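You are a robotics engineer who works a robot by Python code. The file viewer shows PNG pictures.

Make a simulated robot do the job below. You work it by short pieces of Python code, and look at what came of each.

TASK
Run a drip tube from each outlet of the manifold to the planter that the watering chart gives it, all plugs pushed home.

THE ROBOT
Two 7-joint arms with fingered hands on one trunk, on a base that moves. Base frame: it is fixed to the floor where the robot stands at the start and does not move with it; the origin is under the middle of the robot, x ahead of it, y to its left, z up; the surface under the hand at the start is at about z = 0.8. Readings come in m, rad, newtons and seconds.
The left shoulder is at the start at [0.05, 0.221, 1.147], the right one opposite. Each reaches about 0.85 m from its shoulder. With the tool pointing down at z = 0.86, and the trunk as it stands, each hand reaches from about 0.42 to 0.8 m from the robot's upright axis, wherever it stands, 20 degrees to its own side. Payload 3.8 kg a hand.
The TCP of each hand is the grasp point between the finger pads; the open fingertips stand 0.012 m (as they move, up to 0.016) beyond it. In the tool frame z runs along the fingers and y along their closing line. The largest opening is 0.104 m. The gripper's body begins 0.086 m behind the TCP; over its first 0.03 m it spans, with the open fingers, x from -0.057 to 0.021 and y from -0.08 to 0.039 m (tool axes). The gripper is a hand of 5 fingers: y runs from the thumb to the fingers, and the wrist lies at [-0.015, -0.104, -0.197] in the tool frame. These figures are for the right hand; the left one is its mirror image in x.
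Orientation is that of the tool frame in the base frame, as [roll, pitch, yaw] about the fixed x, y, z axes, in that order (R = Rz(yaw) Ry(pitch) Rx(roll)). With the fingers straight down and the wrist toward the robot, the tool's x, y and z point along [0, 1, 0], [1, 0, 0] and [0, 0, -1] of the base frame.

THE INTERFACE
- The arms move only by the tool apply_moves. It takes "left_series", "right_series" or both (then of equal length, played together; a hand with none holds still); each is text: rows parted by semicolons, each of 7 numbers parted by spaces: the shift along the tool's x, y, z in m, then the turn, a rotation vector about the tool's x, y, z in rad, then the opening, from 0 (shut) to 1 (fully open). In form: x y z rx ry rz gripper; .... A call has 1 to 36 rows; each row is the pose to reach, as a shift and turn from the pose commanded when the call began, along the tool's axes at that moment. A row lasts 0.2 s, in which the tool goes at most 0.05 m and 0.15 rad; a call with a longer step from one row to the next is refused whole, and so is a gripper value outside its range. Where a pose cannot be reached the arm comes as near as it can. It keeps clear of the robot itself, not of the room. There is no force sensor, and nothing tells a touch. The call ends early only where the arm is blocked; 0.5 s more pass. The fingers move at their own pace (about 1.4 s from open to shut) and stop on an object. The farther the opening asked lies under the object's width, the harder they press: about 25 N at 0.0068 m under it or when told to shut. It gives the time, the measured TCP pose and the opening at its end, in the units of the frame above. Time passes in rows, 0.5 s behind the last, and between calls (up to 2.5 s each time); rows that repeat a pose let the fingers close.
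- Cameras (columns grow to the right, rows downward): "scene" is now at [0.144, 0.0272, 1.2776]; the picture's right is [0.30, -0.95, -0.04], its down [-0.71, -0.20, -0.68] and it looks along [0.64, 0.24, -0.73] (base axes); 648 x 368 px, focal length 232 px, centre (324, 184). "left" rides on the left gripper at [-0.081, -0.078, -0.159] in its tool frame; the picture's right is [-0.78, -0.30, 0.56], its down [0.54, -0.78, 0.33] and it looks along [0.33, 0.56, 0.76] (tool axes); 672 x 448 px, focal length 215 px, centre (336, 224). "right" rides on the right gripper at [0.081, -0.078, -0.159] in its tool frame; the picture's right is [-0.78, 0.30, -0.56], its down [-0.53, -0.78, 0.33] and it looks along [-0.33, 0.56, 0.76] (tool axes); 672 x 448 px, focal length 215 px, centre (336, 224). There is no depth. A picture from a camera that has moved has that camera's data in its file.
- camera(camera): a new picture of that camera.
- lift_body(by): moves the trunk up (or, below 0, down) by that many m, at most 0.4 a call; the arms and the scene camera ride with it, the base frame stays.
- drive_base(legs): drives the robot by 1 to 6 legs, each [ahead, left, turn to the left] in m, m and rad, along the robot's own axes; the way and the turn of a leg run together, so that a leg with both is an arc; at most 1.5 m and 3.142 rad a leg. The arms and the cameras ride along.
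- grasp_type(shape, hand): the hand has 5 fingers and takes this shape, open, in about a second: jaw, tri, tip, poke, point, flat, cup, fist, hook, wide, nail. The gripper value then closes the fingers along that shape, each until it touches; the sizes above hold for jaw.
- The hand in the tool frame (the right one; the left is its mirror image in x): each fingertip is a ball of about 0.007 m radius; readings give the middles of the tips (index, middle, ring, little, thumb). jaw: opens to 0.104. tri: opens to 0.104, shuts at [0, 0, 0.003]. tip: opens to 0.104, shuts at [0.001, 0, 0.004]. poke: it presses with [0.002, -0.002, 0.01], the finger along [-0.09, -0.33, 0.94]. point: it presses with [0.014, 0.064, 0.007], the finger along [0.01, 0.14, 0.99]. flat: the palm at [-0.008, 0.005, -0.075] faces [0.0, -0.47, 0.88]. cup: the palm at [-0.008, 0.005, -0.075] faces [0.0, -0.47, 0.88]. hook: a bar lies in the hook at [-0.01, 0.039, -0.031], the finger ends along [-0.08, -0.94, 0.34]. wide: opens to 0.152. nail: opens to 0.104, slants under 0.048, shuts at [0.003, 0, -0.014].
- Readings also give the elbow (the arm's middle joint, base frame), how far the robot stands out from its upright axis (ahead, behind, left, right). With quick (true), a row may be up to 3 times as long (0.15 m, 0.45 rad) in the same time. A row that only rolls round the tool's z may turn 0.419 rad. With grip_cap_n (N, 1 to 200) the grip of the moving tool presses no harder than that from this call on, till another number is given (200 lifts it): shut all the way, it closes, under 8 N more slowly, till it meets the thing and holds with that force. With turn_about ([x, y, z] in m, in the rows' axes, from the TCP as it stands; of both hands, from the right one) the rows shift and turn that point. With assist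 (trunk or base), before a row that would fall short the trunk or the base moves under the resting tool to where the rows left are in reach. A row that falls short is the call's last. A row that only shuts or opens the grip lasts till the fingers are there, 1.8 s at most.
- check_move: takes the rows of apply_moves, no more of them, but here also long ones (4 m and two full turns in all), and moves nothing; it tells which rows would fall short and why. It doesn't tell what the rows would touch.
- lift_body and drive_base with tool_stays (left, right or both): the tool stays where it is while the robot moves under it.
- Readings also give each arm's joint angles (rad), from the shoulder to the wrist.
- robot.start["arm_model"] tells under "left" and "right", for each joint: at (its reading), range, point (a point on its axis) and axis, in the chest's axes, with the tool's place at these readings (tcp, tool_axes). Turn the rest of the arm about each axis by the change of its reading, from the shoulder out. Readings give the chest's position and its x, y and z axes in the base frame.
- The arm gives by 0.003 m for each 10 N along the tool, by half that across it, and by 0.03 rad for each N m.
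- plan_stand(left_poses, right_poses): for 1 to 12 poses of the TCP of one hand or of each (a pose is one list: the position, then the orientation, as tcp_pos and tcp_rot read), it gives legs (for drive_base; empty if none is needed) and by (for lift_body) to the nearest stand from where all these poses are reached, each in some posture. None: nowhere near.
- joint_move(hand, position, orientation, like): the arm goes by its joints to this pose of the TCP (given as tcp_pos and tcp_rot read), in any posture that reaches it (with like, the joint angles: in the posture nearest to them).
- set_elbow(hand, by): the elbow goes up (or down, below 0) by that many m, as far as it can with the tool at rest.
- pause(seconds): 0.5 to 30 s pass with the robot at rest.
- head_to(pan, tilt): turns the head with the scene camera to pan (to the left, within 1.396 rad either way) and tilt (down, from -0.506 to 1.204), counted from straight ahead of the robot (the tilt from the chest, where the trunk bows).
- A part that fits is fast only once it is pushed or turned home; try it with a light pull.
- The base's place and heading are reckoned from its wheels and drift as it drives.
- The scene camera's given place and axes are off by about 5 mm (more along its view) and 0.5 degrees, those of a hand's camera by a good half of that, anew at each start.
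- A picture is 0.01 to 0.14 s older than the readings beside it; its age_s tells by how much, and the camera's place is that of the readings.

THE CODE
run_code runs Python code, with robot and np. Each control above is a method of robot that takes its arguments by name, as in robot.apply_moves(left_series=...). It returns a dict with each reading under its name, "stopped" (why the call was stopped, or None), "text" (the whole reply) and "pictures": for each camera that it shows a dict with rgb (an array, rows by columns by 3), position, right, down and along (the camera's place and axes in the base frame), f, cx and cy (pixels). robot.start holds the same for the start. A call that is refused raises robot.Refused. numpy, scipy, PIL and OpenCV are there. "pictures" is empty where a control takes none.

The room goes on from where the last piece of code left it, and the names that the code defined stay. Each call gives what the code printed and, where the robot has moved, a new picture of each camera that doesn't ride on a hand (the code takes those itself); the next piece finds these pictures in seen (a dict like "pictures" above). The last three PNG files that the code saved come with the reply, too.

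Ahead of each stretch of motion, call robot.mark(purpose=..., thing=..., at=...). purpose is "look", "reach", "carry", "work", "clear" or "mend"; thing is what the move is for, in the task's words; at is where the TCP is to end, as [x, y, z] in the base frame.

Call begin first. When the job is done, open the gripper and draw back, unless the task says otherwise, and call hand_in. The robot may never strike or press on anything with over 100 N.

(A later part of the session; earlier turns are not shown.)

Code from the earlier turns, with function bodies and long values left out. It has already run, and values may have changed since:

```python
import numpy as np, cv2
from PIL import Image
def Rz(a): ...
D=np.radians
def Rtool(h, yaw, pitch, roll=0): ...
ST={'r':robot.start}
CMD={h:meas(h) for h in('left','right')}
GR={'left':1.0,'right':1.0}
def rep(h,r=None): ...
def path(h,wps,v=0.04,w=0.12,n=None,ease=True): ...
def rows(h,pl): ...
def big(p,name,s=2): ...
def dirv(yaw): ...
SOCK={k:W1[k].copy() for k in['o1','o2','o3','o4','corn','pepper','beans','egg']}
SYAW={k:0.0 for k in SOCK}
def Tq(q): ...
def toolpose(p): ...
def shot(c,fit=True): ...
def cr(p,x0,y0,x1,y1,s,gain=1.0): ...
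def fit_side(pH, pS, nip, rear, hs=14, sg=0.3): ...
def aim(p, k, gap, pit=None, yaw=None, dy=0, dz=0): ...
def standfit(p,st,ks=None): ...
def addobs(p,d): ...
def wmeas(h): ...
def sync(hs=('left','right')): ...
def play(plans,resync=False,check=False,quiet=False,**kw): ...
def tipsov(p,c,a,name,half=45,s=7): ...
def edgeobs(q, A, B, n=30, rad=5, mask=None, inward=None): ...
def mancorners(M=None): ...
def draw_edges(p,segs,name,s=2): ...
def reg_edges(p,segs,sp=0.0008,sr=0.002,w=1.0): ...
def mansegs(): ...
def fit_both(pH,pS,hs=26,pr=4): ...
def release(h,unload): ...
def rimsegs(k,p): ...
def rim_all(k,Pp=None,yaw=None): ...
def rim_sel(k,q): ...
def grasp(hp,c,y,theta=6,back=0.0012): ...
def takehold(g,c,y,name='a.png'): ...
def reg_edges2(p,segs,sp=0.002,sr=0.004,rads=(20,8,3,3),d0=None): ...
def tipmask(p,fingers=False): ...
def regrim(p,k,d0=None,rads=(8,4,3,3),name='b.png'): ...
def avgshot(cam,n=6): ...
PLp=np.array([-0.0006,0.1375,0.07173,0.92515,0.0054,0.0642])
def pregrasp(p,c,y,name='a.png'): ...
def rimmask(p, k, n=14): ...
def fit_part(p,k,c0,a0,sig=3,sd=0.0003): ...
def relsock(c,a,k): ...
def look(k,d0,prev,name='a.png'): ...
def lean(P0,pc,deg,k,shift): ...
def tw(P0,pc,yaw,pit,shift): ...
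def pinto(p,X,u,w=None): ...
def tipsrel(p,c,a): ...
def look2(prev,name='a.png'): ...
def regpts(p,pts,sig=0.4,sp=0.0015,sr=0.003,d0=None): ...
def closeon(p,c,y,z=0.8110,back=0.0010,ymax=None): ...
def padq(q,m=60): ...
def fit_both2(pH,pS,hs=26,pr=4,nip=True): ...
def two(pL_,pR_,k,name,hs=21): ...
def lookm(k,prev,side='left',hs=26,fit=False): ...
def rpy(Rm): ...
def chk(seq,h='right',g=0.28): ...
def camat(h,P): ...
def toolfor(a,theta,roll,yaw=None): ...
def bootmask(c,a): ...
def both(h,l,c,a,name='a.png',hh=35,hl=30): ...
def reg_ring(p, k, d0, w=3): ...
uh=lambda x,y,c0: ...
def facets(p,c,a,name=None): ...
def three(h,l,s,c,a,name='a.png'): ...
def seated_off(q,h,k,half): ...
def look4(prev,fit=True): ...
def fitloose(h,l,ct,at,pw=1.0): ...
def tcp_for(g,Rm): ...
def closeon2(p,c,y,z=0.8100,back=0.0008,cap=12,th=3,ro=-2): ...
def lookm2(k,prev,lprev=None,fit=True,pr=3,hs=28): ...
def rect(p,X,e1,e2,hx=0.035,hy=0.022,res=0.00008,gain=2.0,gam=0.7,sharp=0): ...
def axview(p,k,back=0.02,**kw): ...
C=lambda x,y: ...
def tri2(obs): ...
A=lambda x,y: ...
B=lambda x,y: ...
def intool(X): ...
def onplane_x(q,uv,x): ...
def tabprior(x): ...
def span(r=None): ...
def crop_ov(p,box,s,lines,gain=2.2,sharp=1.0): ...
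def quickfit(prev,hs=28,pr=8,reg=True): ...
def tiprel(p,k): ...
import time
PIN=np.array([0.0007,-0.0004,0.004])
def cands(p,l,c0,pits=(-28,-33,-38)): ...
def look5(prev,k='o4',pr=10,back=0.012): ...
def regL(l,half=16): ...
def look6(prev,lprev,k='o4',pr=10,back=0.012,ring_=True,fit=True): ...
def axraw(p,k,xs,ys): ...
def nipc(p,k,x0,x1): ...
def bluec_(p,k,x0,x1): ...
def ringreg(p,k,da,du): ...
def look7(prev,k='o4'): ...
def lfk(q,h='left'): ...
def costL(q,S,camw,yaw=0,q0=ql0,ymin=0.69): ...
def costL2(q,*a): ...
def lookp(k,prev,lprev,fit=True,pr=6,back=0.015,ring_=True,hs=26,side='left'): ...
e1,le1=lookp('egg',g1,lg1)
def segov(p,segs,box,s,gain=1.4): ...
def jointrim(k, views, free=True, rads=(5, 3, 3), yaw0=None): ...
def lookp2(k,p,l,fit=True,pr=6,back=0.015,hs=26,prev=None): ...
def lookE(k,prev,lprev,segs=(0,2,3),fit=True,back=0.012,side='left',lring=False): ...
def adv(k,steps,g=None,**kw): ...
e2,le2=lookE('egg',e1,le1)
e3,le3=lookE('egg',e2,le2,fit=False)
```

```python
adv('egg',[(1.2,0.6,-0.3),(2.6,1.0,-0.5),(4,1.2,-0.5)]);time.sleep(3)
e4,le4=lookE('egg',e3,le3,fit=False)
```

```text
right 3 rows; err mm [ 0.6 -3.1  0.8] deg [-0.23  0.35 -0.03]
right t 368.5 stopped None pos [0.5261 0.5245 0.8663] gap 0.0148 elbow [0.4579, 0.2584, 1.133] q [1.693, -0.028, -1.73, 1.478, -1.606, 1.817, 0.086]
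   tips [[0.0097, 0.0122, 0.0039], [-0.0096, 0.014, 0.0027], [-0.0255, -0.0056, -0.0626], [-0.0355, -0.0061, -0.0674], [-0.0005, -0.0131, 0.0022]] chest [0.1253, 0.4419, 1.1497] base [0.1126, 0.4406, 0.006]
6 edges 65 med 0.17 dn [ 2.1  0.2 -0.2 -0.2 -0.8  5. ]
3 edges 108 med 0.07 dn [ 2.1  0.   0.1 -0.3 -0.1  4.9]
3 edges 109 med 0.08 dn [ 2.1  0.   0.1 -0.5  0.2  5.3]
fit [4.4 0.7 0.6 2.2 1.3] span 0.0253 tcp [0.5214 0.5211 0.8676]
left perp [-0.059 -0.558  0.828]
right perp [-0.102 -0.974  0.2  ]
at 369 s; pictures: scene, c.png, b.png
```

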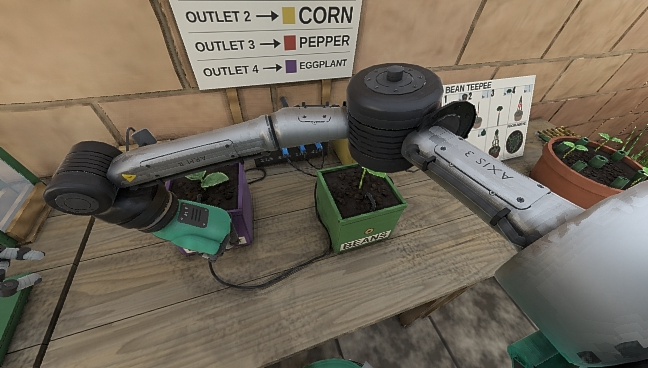

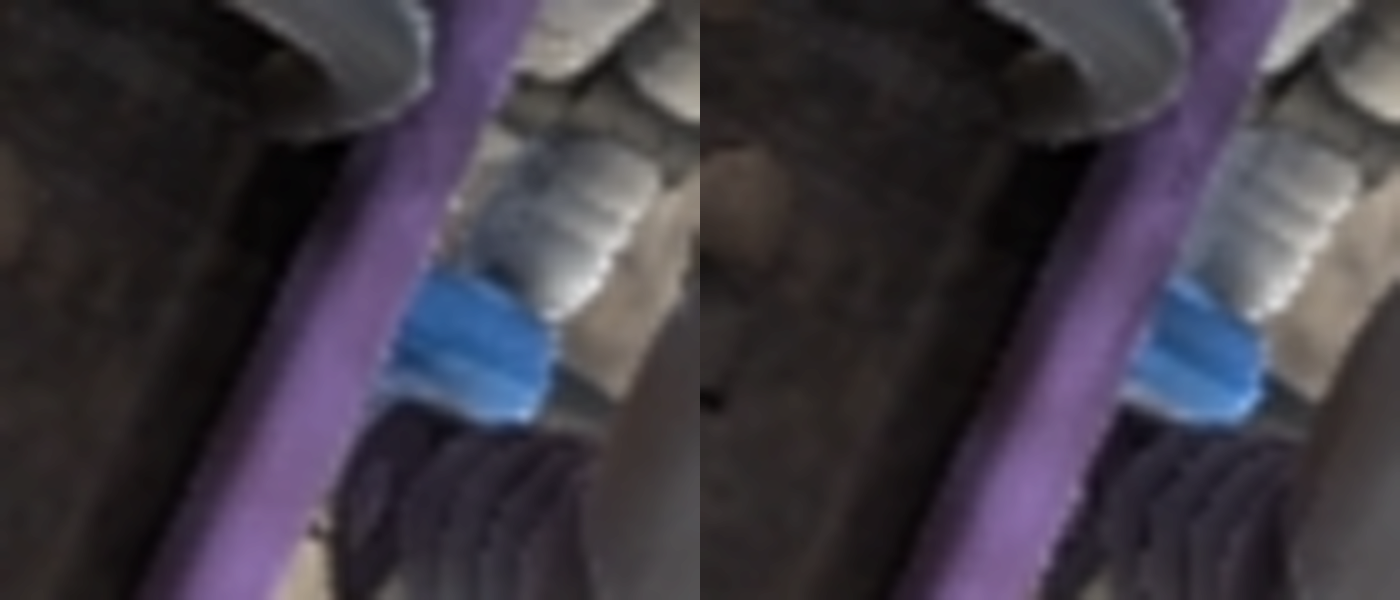

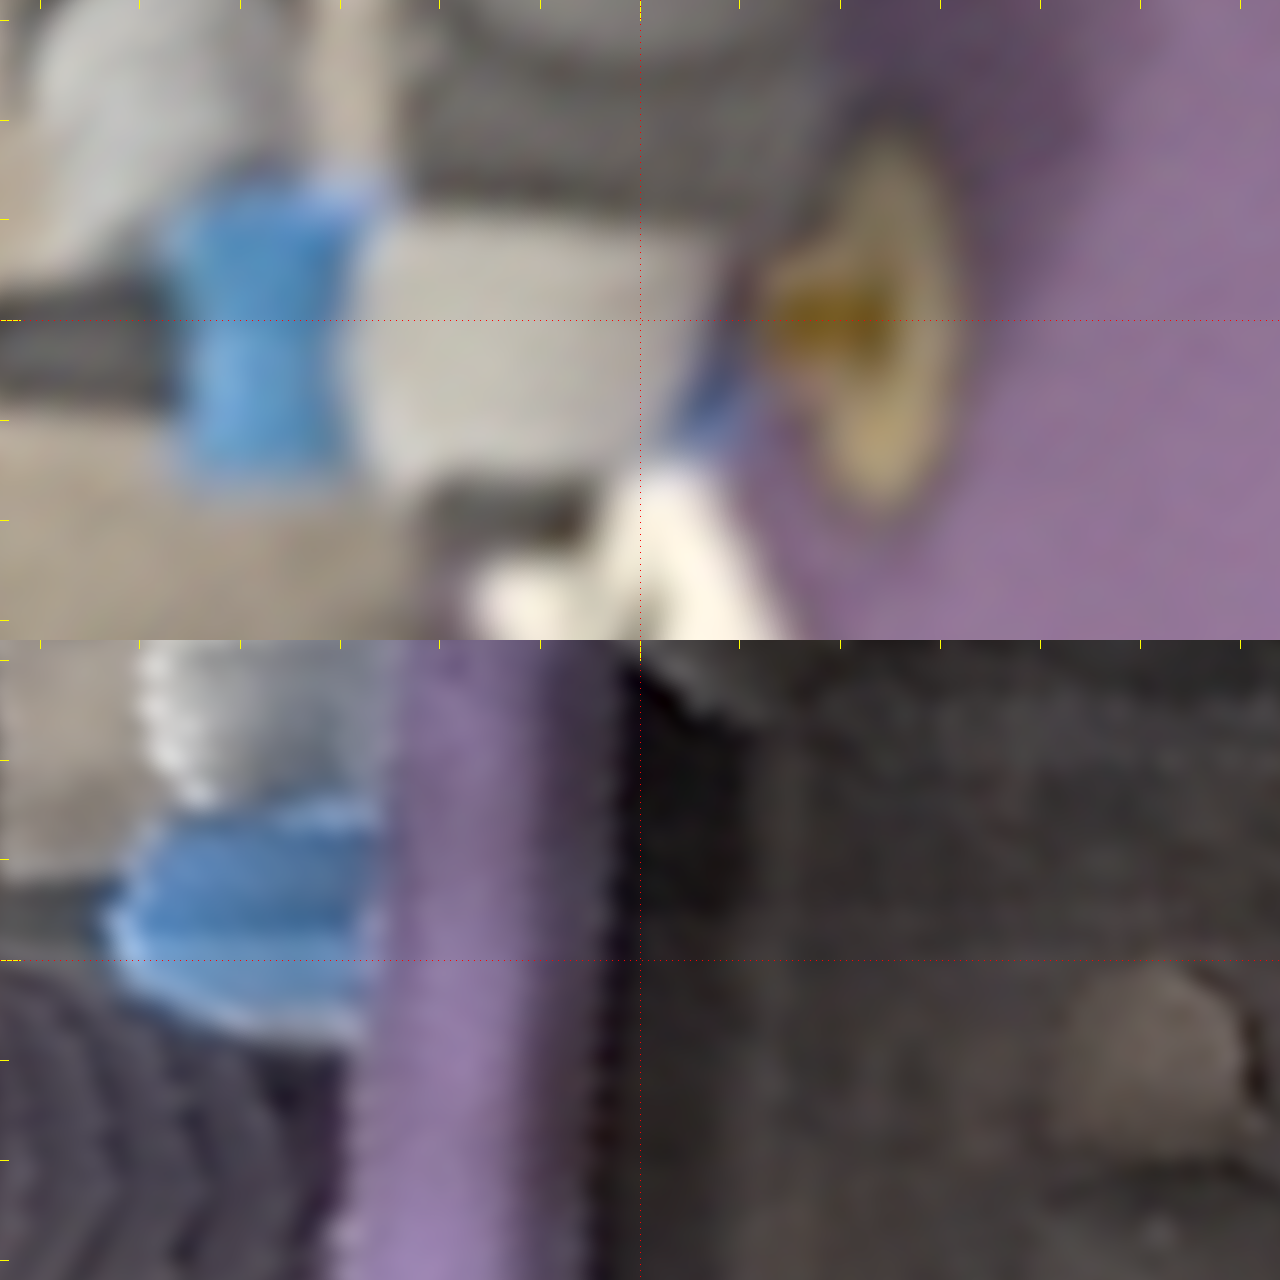

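```python
adv('egg',[(0.3,0.2,0.1),(2.5,0.9,0.5),(5,1.7,0.9),(6.5,2.1,1.1)],grip_cap_n=14)
e5,le5=lookE('egg',e4,le4,fit=False)
```

```text
right 4 rows; err mm [-2.3 -2.4  2.3] deg [ 0.02  0.09 -0.07]
right t 369.7 stopped None pos [0.5299 0.5266 0.8689] gap 0.0127 elbow [0.4576, 0.2615, 1.1315] q [1.676, -0.03, -1.707, 1.461, -1.632, 1.836, 0.072]
   tips [[0.0078, 0.013, 0.0033], [-0.0086, 0.0135, 0.0031], [-0.0261, -0.0039, -0.0655], [-0.0372, -0.0054, -0.0698], [0.0006, -0.0112, 0.0016]] chest [0.1241, 0.4416, 1.1502] base [0.1125, 0.4406, 0.006]
6 edges 111 med 0.10 dn [ 1.7  0.7  0.3 -1.9  1.1  6.4]
3 edges 109 med 0.09 dn [ 1.6  0.7  0.3 -1.5  1.1  6.7]
3 edges 109 med 0.09 dn [ 1.6  0.7  0.3 -1.5  1.1  6.8]
fit [8.7 2.5 2.7 2.2 1.4] span 0.0242 tcp [0.5258 0.5224 0.8697]
left perp [-0.059 -0.561  0.826]
right perp [-0.102 -0.973  0.205]
at 370 s; pictures: scene, c.png, b.png
```

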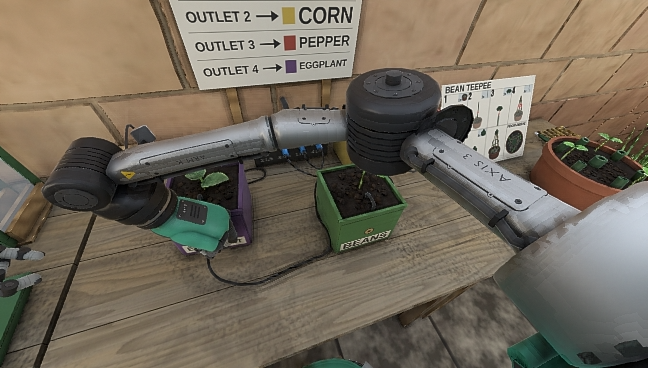

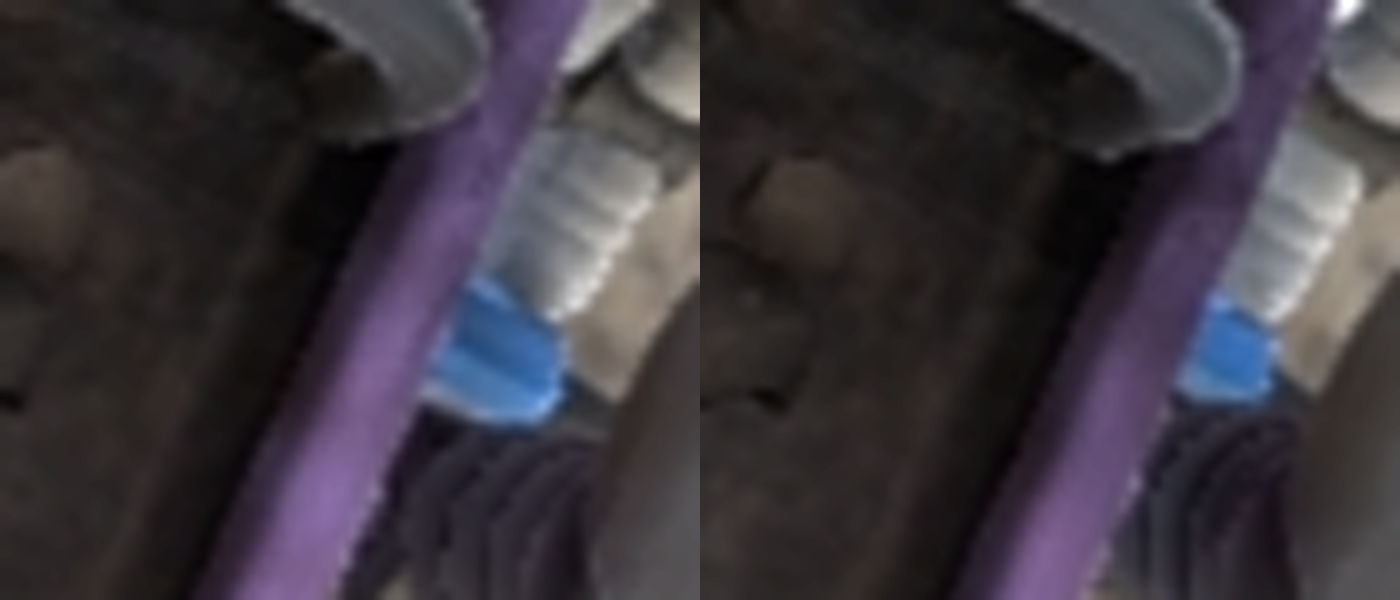

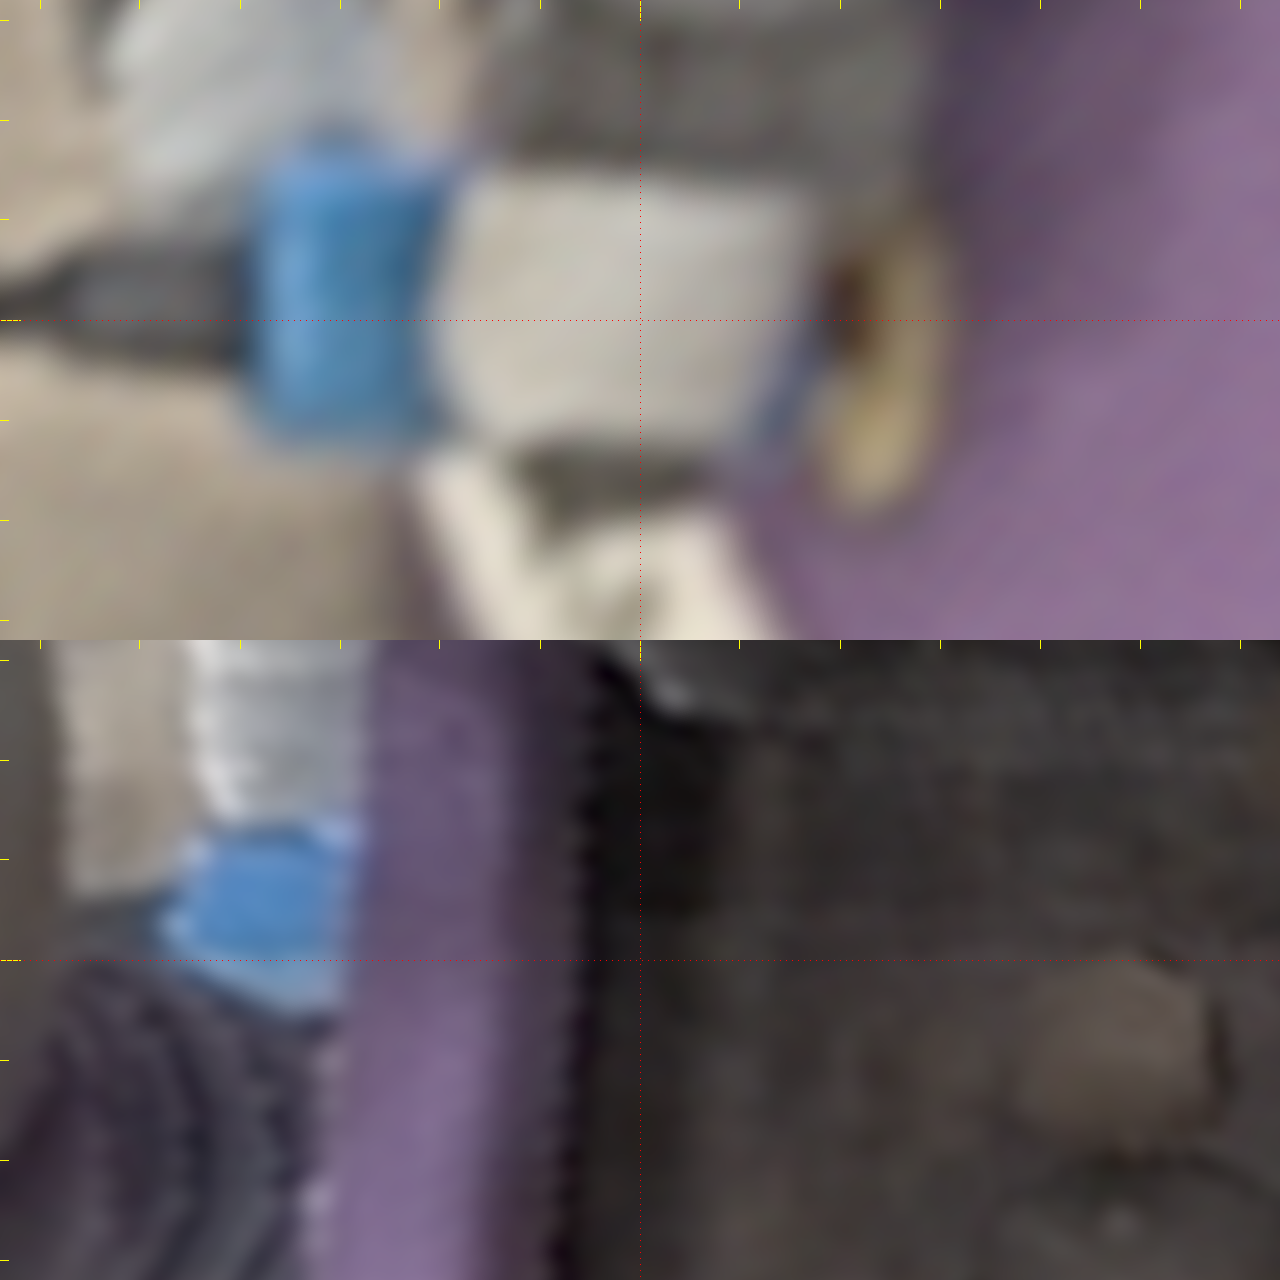

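```python
adv('egg',[(0,0,-0.5),(3,0.8,-0.8),(7,1.6,-0.8)],grip_cap_n=200)
e6,le6=lookE('egg',e5,le5,fit=False)
```

```text
right 3 rows; err mm [-2.9 -3.6  2. ] deg [ 0.13  0.07 -0.07]
right t 370.6 stopped None pos [0.5364 0.5262 0.8678] gap 0.0112 elbow [0.4564, 0.2605, 1.1313] q [1.676, -0.033, -1.71, 1.435, -1.639, 1.829, 0.047]
   tips [[0.007, 0.0126, 0.0028], [-0.0081, 0.0131, 0.003], [-0.0253, -0.0048, -0.0647], [-0.0372, -0.0054, -0.0698], [0.0006, -0.0106, 0.003]] chest [0.124, 0.4419, 1.1502] base [0.1126, 0.4407, 0.006]
6 edges 108 med 0.14 dn [ 0.6 -0.3 -1.3  2.5 -1.7 -1.7]
3 edges 109 med 0.11 dn [-0.4 -0.9 -1.8  2.3 -1.4 -1.9]
3 edges 108 med 0.10 dn [-0.6 -1.1 -1.8  2.2 -1.4 -2.1]
fit [19.3  2.   1.9  2.8  1.5] span 0.0232 tcp [0.5362 0.5205 0.8688]
left perp [-0.059 -0.56   0.826]
right perp [-0.102 -0.974  0.203]
at 371 s; pictures: scene, c.png, b.png
```

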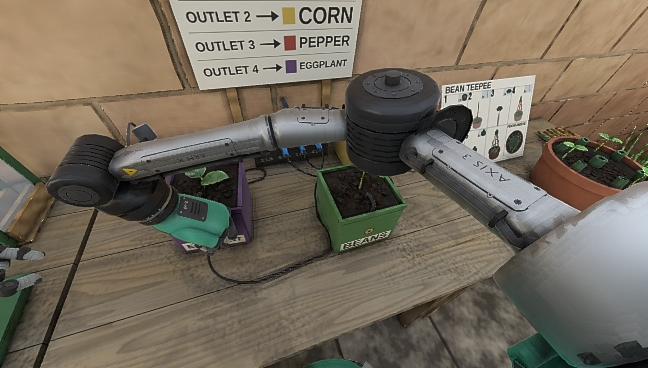

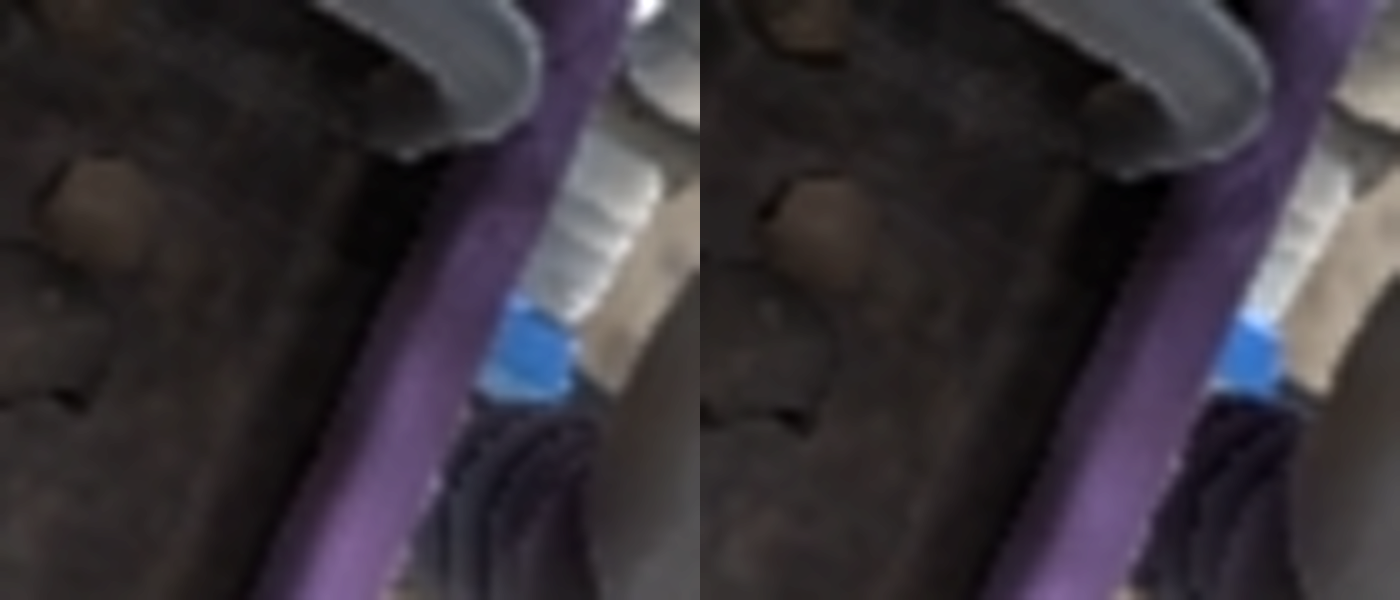

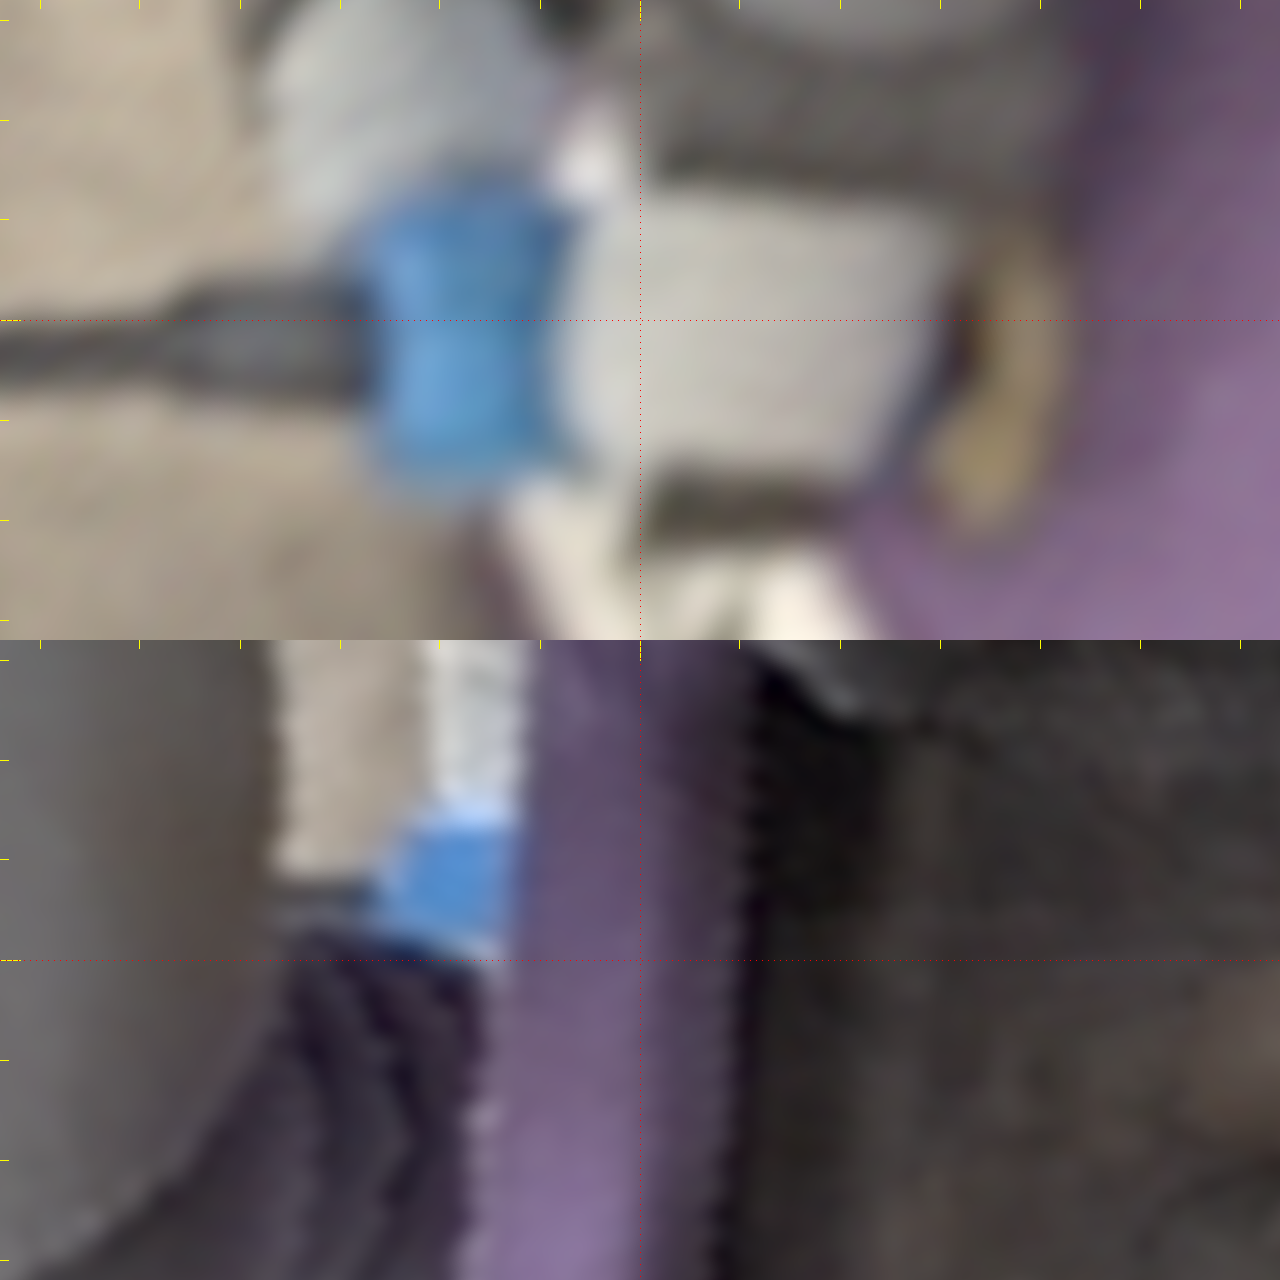

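```python
import inspect
s=shot('scene');l=avgshot('left',8);p=avgshot('right',4)
from PIL import Image
Image.fromarray(s['rgb']).resize((1296,736),Image.LANCZOS).save('a.png')
Image.fromarray(l['rgb'].astype('uint8')).resize((1344,896),Image.LANCZOS).save('b.png')
Image.fromarray(p['rgb'].astype('uint8')).resize((1344,896),Image.LANCZOS).save('c.png')
```

```text
at 371 s; pictures: a.png, b.png, c.png
```

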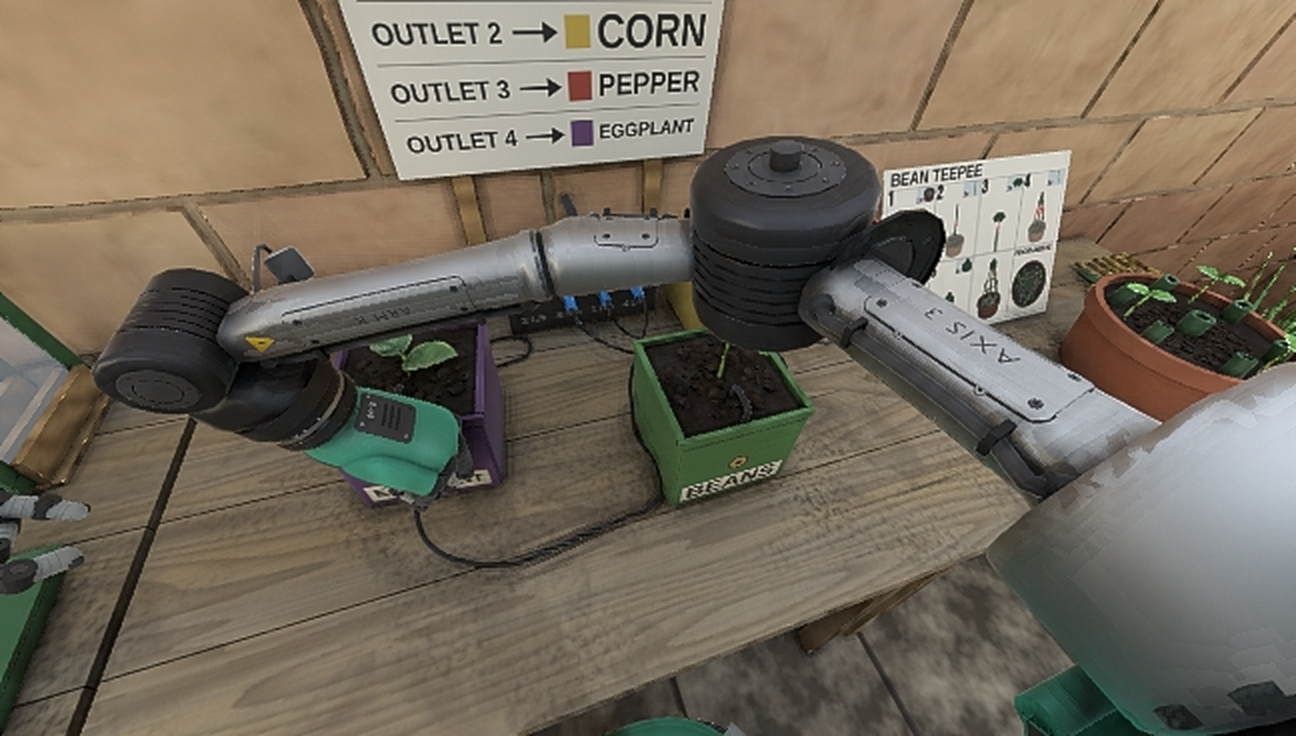

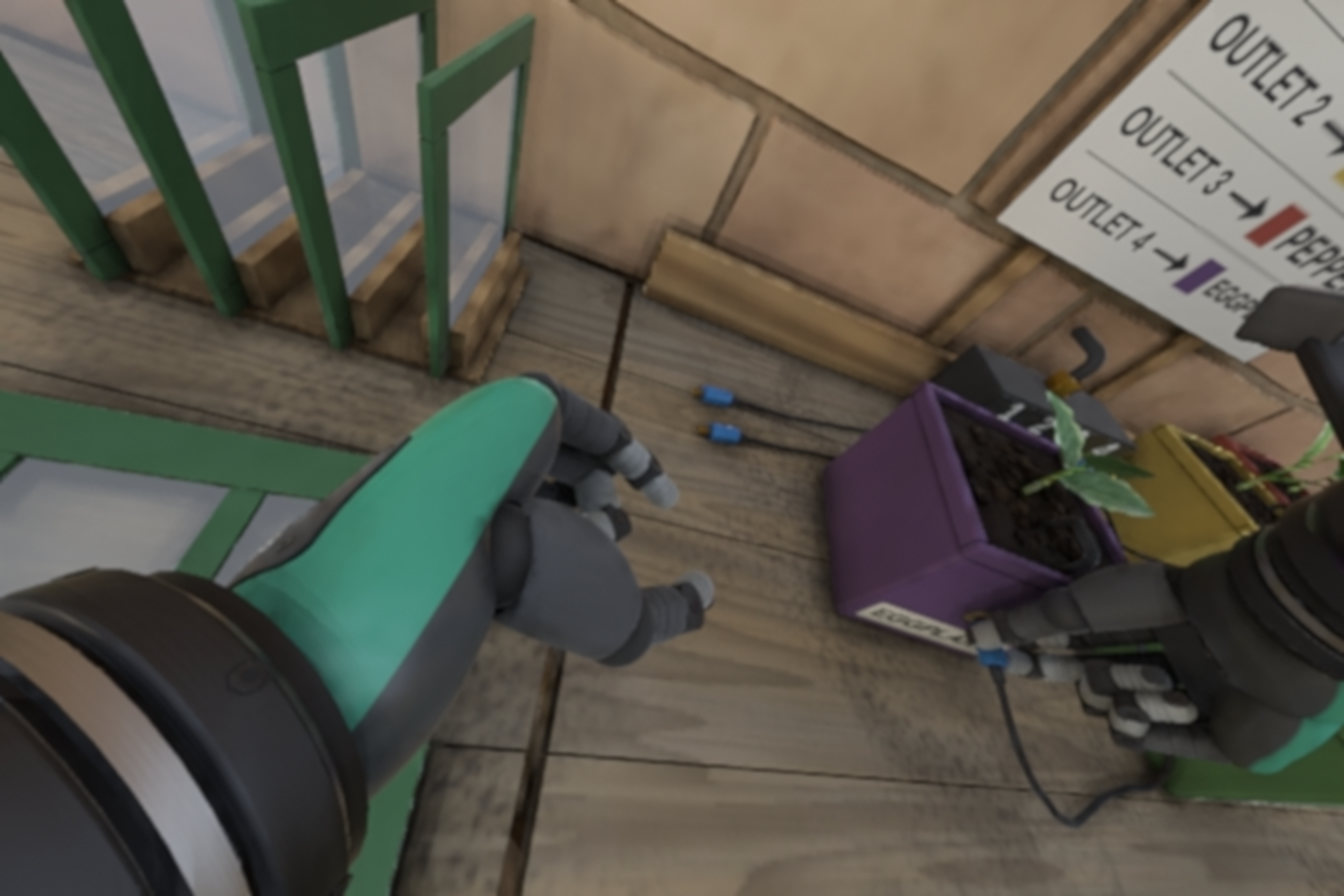

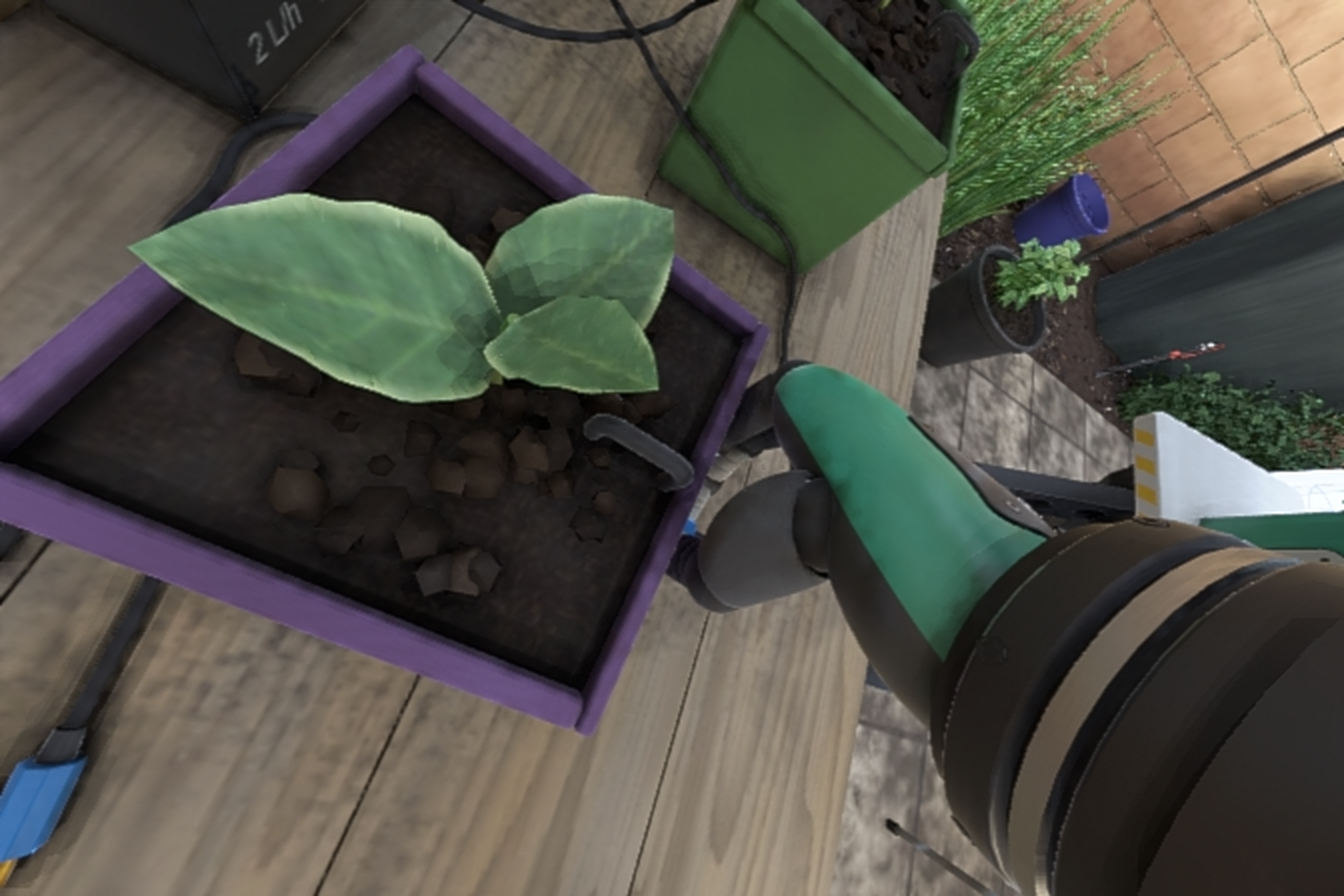

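```python
import linecache,re
keys=sorted([k for k in linecache.cache if re.match(r'code\d+',k)],key=lambda s:int(s[4:]))
l['dn']=le6['dn'].copy()
S_,c_=rim_all('egg')
ims=[axview(x,'egg',back=0.012,sharp=1.0,gain=1.7,hx=0.032,hy=0.016,res=0.00005) for x in (le5,l)]
Image.fromarray(np.vstack(ims)).save('b.png')
lines=[([a,b],(0,255,0)) for a,b in S_[:4]]
Image.fromarray(np.hstack([crop_ov(x,(400,180,580,350),4,lines,gain=1.5) for x in (le5,l)])).save('c.png')
rep('right');print(PLp)
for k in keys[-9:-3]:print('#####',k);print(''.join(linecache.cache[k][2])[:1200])
```

```text
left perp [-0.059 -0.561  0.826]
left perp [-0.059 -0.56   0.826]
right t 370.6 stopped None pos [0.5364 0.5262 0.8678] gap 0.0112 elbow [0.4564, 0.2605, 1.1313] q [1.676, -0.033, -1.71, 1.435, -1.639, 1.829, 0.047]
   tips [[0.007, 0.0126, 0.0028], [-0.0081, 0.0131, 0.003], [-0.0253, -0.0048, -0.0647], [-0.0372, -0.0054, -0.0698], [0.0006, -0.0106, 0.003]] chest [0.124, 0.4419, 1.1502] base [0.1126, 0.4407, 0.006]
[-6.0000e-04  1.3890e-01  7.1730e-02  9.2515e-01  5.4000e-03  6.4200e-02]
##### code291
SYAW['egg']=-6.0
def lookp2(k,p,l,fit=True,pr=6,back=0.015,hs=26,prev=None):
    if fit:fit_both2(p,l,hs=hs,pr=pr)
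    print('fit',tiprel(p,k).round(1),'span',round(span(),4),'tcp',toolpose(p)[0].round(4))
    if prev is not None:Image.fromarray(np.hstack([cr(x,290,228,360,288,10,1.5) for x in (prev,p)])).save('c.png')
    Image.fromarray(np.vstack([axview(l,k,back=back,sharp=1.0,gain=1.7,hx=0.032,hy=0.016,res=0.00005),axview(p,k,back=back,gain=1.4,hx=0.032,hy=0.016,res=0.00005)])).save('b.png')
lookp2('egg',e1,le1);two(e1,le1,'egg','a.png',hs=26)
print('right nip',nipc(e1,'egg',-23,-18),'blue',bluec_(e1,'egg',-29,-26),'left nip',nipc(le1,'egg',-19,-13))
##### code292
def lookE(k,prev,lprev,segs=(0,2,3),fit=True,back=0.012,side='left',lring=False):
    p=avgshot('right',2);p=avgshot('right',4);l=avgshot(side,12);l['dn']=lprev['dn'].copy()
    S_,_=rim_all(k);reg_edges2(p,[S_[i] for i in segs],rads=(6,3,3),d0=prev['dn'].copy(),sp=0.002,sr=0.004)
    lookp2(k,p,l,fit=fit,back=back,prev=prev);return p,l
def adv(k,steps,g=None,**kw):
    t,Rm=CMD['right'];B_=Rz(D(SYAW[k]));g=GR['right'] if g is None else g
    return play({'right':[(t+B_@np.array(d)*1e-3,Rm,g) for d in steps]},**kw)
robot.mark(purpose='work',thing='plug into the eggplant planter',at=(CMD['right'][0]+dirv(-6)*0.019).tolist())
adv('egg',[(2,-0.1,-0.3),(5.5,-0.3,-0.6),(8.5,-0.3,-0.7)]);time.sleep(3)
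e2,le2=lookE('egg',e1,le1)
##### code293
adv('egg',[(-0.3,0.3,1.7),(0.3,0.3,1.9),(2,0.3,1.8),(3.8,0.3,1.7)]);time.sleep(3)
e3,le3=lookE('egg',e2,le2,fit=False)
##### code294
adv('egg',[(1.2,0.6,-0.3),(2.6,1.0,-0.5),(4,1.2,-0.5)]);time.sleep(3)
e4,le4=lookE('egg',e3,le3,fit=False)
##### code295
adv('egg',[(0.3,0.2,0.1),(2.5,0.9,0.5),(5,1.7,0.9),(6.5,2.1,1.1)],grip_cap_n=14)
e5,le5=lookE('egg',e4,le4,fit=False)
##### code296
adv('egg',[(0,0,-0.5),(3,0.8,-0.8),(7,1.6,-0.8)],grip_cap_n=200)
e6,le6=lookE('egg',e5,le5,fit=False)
at 371 s; pictures: b.png, c.png
```

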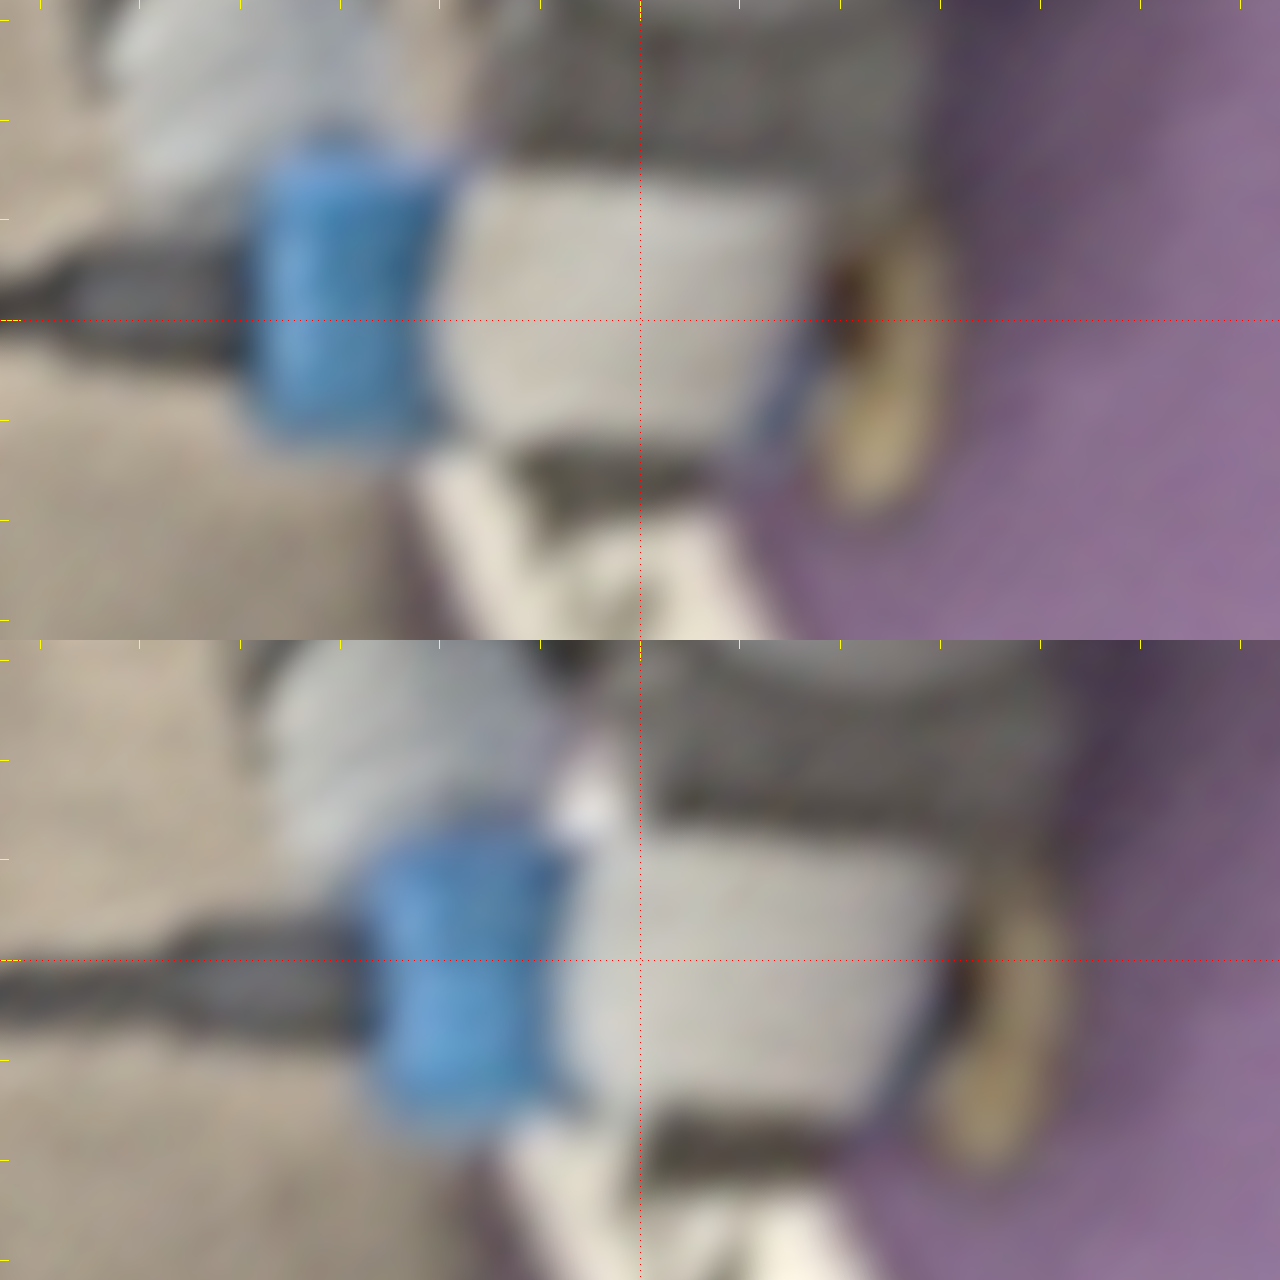

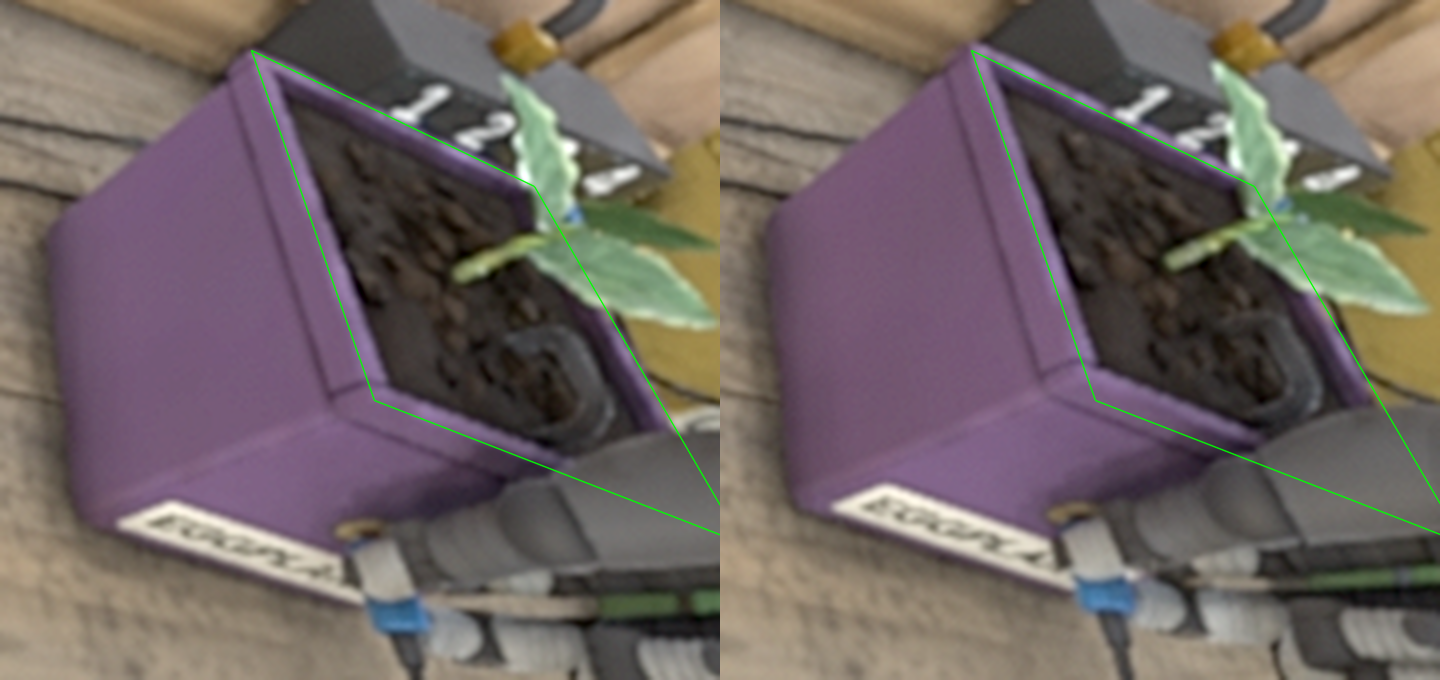

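```python
SOCK_egg0=SOCK['egg'].copy()
SOCK['egg']=SOCK_egg0+dirv(-6)*0.0055
print(PIN, toolpose(e5)[0],toolpose(e4)[0],wmeas('right')[0])
t,Rm=CMD['right'];B_=Rz(D(-6))
t0=t+B_@np.array([-0.004,-0.002,0])
Rp=Rtool('right',-6,25,10);P=SOCK['egg']-dirv(-6)*0.042+[0,0,0.002];tp=P-Rp@PIN
pR=[((t+t0)/2,Rm,0.0),(t0,Rm,0.15),(t0,Rm,0.28)];CM=CMD['right'];CMD['right']=(t0,Rm);GR['right']=0.28
pR+=path('right',[(tp,Rp,0.5)],v=0.012,w=0.09);CMD['right']=CM;GR['right']=0.0
print(robot.check_move(right_series=rows('right',pR))['text'][:600],len(pR),tp)
```

```text
[ 0.0007 -0.0004  0.004 ] [0.52580112 0.52243532 0.8696619 ] [0.52136129 0.52109531 0.86762917] [0.53319345 0.5209192  0.8678    ]
every row is in reach
right fingertips at the last pose, as now bent (base frame): [[0.516, 0.514, 0.868], [0.502, 0.515, 0.861], [0.459, 0.528, 0.918], [0.446, 0.53, 0.917], [0.512, 0.537, 0.87]] 10 [0.50494066 0.52296905 0.86869232]
at 371 s; pictures: scene
```

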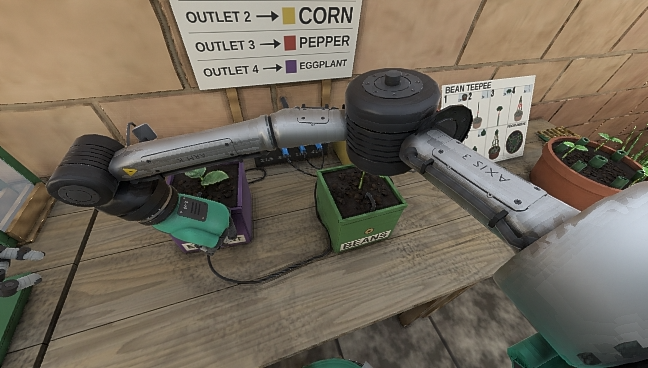

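```python
robot.mark(purpose='reach',thing='rear of the plug in the eggplant planter',at=tp.tolist())
play({'right':pR})
r=robot.grasp_type(shape='tip',hand='right');ST['r']=r;GR['right']=1.0
time.sleep(3)
e7=avgshot('right',2);e7=avgshot('right',4);le7=avgshot('left',10);le7['dn']=le6['dn'].copy();e7['dn']=np.zeros(6)
big(e7,'a.png')
Image.fromarray(np.vstack([axview(le7,'egg',back=0.012,sharp=1.0,gain=1.7,hx=0.032,hy=0.016,res=0.00005),axview(e7,'egg',back=0.012,gain=1.4,hx=0.032,hy=0.016,res=0.00005)])).save('b.png')
S_,c_=rim_all('egg');lines=[([a,b],(0,255,0)) for a,b in S_[:4]]
Image.fromarray(crop_ov(le7,(400,180,580,360),6,lines,gain=1.5)).save('c.png')
```

```text
right 10 rows; err mm [ 0.4 -1.7  0.8] deg [ 0.12 -0.07 -0.33]
right t 373.5 stopped None pos [0.5085 0.5266 0.8695] gap 0.0516 elbow [0.4503, 0.2898, 1.1208] q [1.646, -0.12, -1.766, 1.618, -1.85, 1.967, 0.459]
   tips [[0.0094, 0.033, 0.0042], [-0.009, 0.0331, 0.0036], [-0.025, -0.0071, -0.0566], [-0.0362, -0.0077, -0.0618], [0.0002, -0.0343, 0.003]] chest [0.1257, 0.4422, 1.1506] base [0.1126, 0.4406, 0.006]
left perp [-0.059 -0.56   0.826]
right perp [-0.102 -0.968  0.23 ]
at 374 s; pictures: scene, a.png, b.png, c.png
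```

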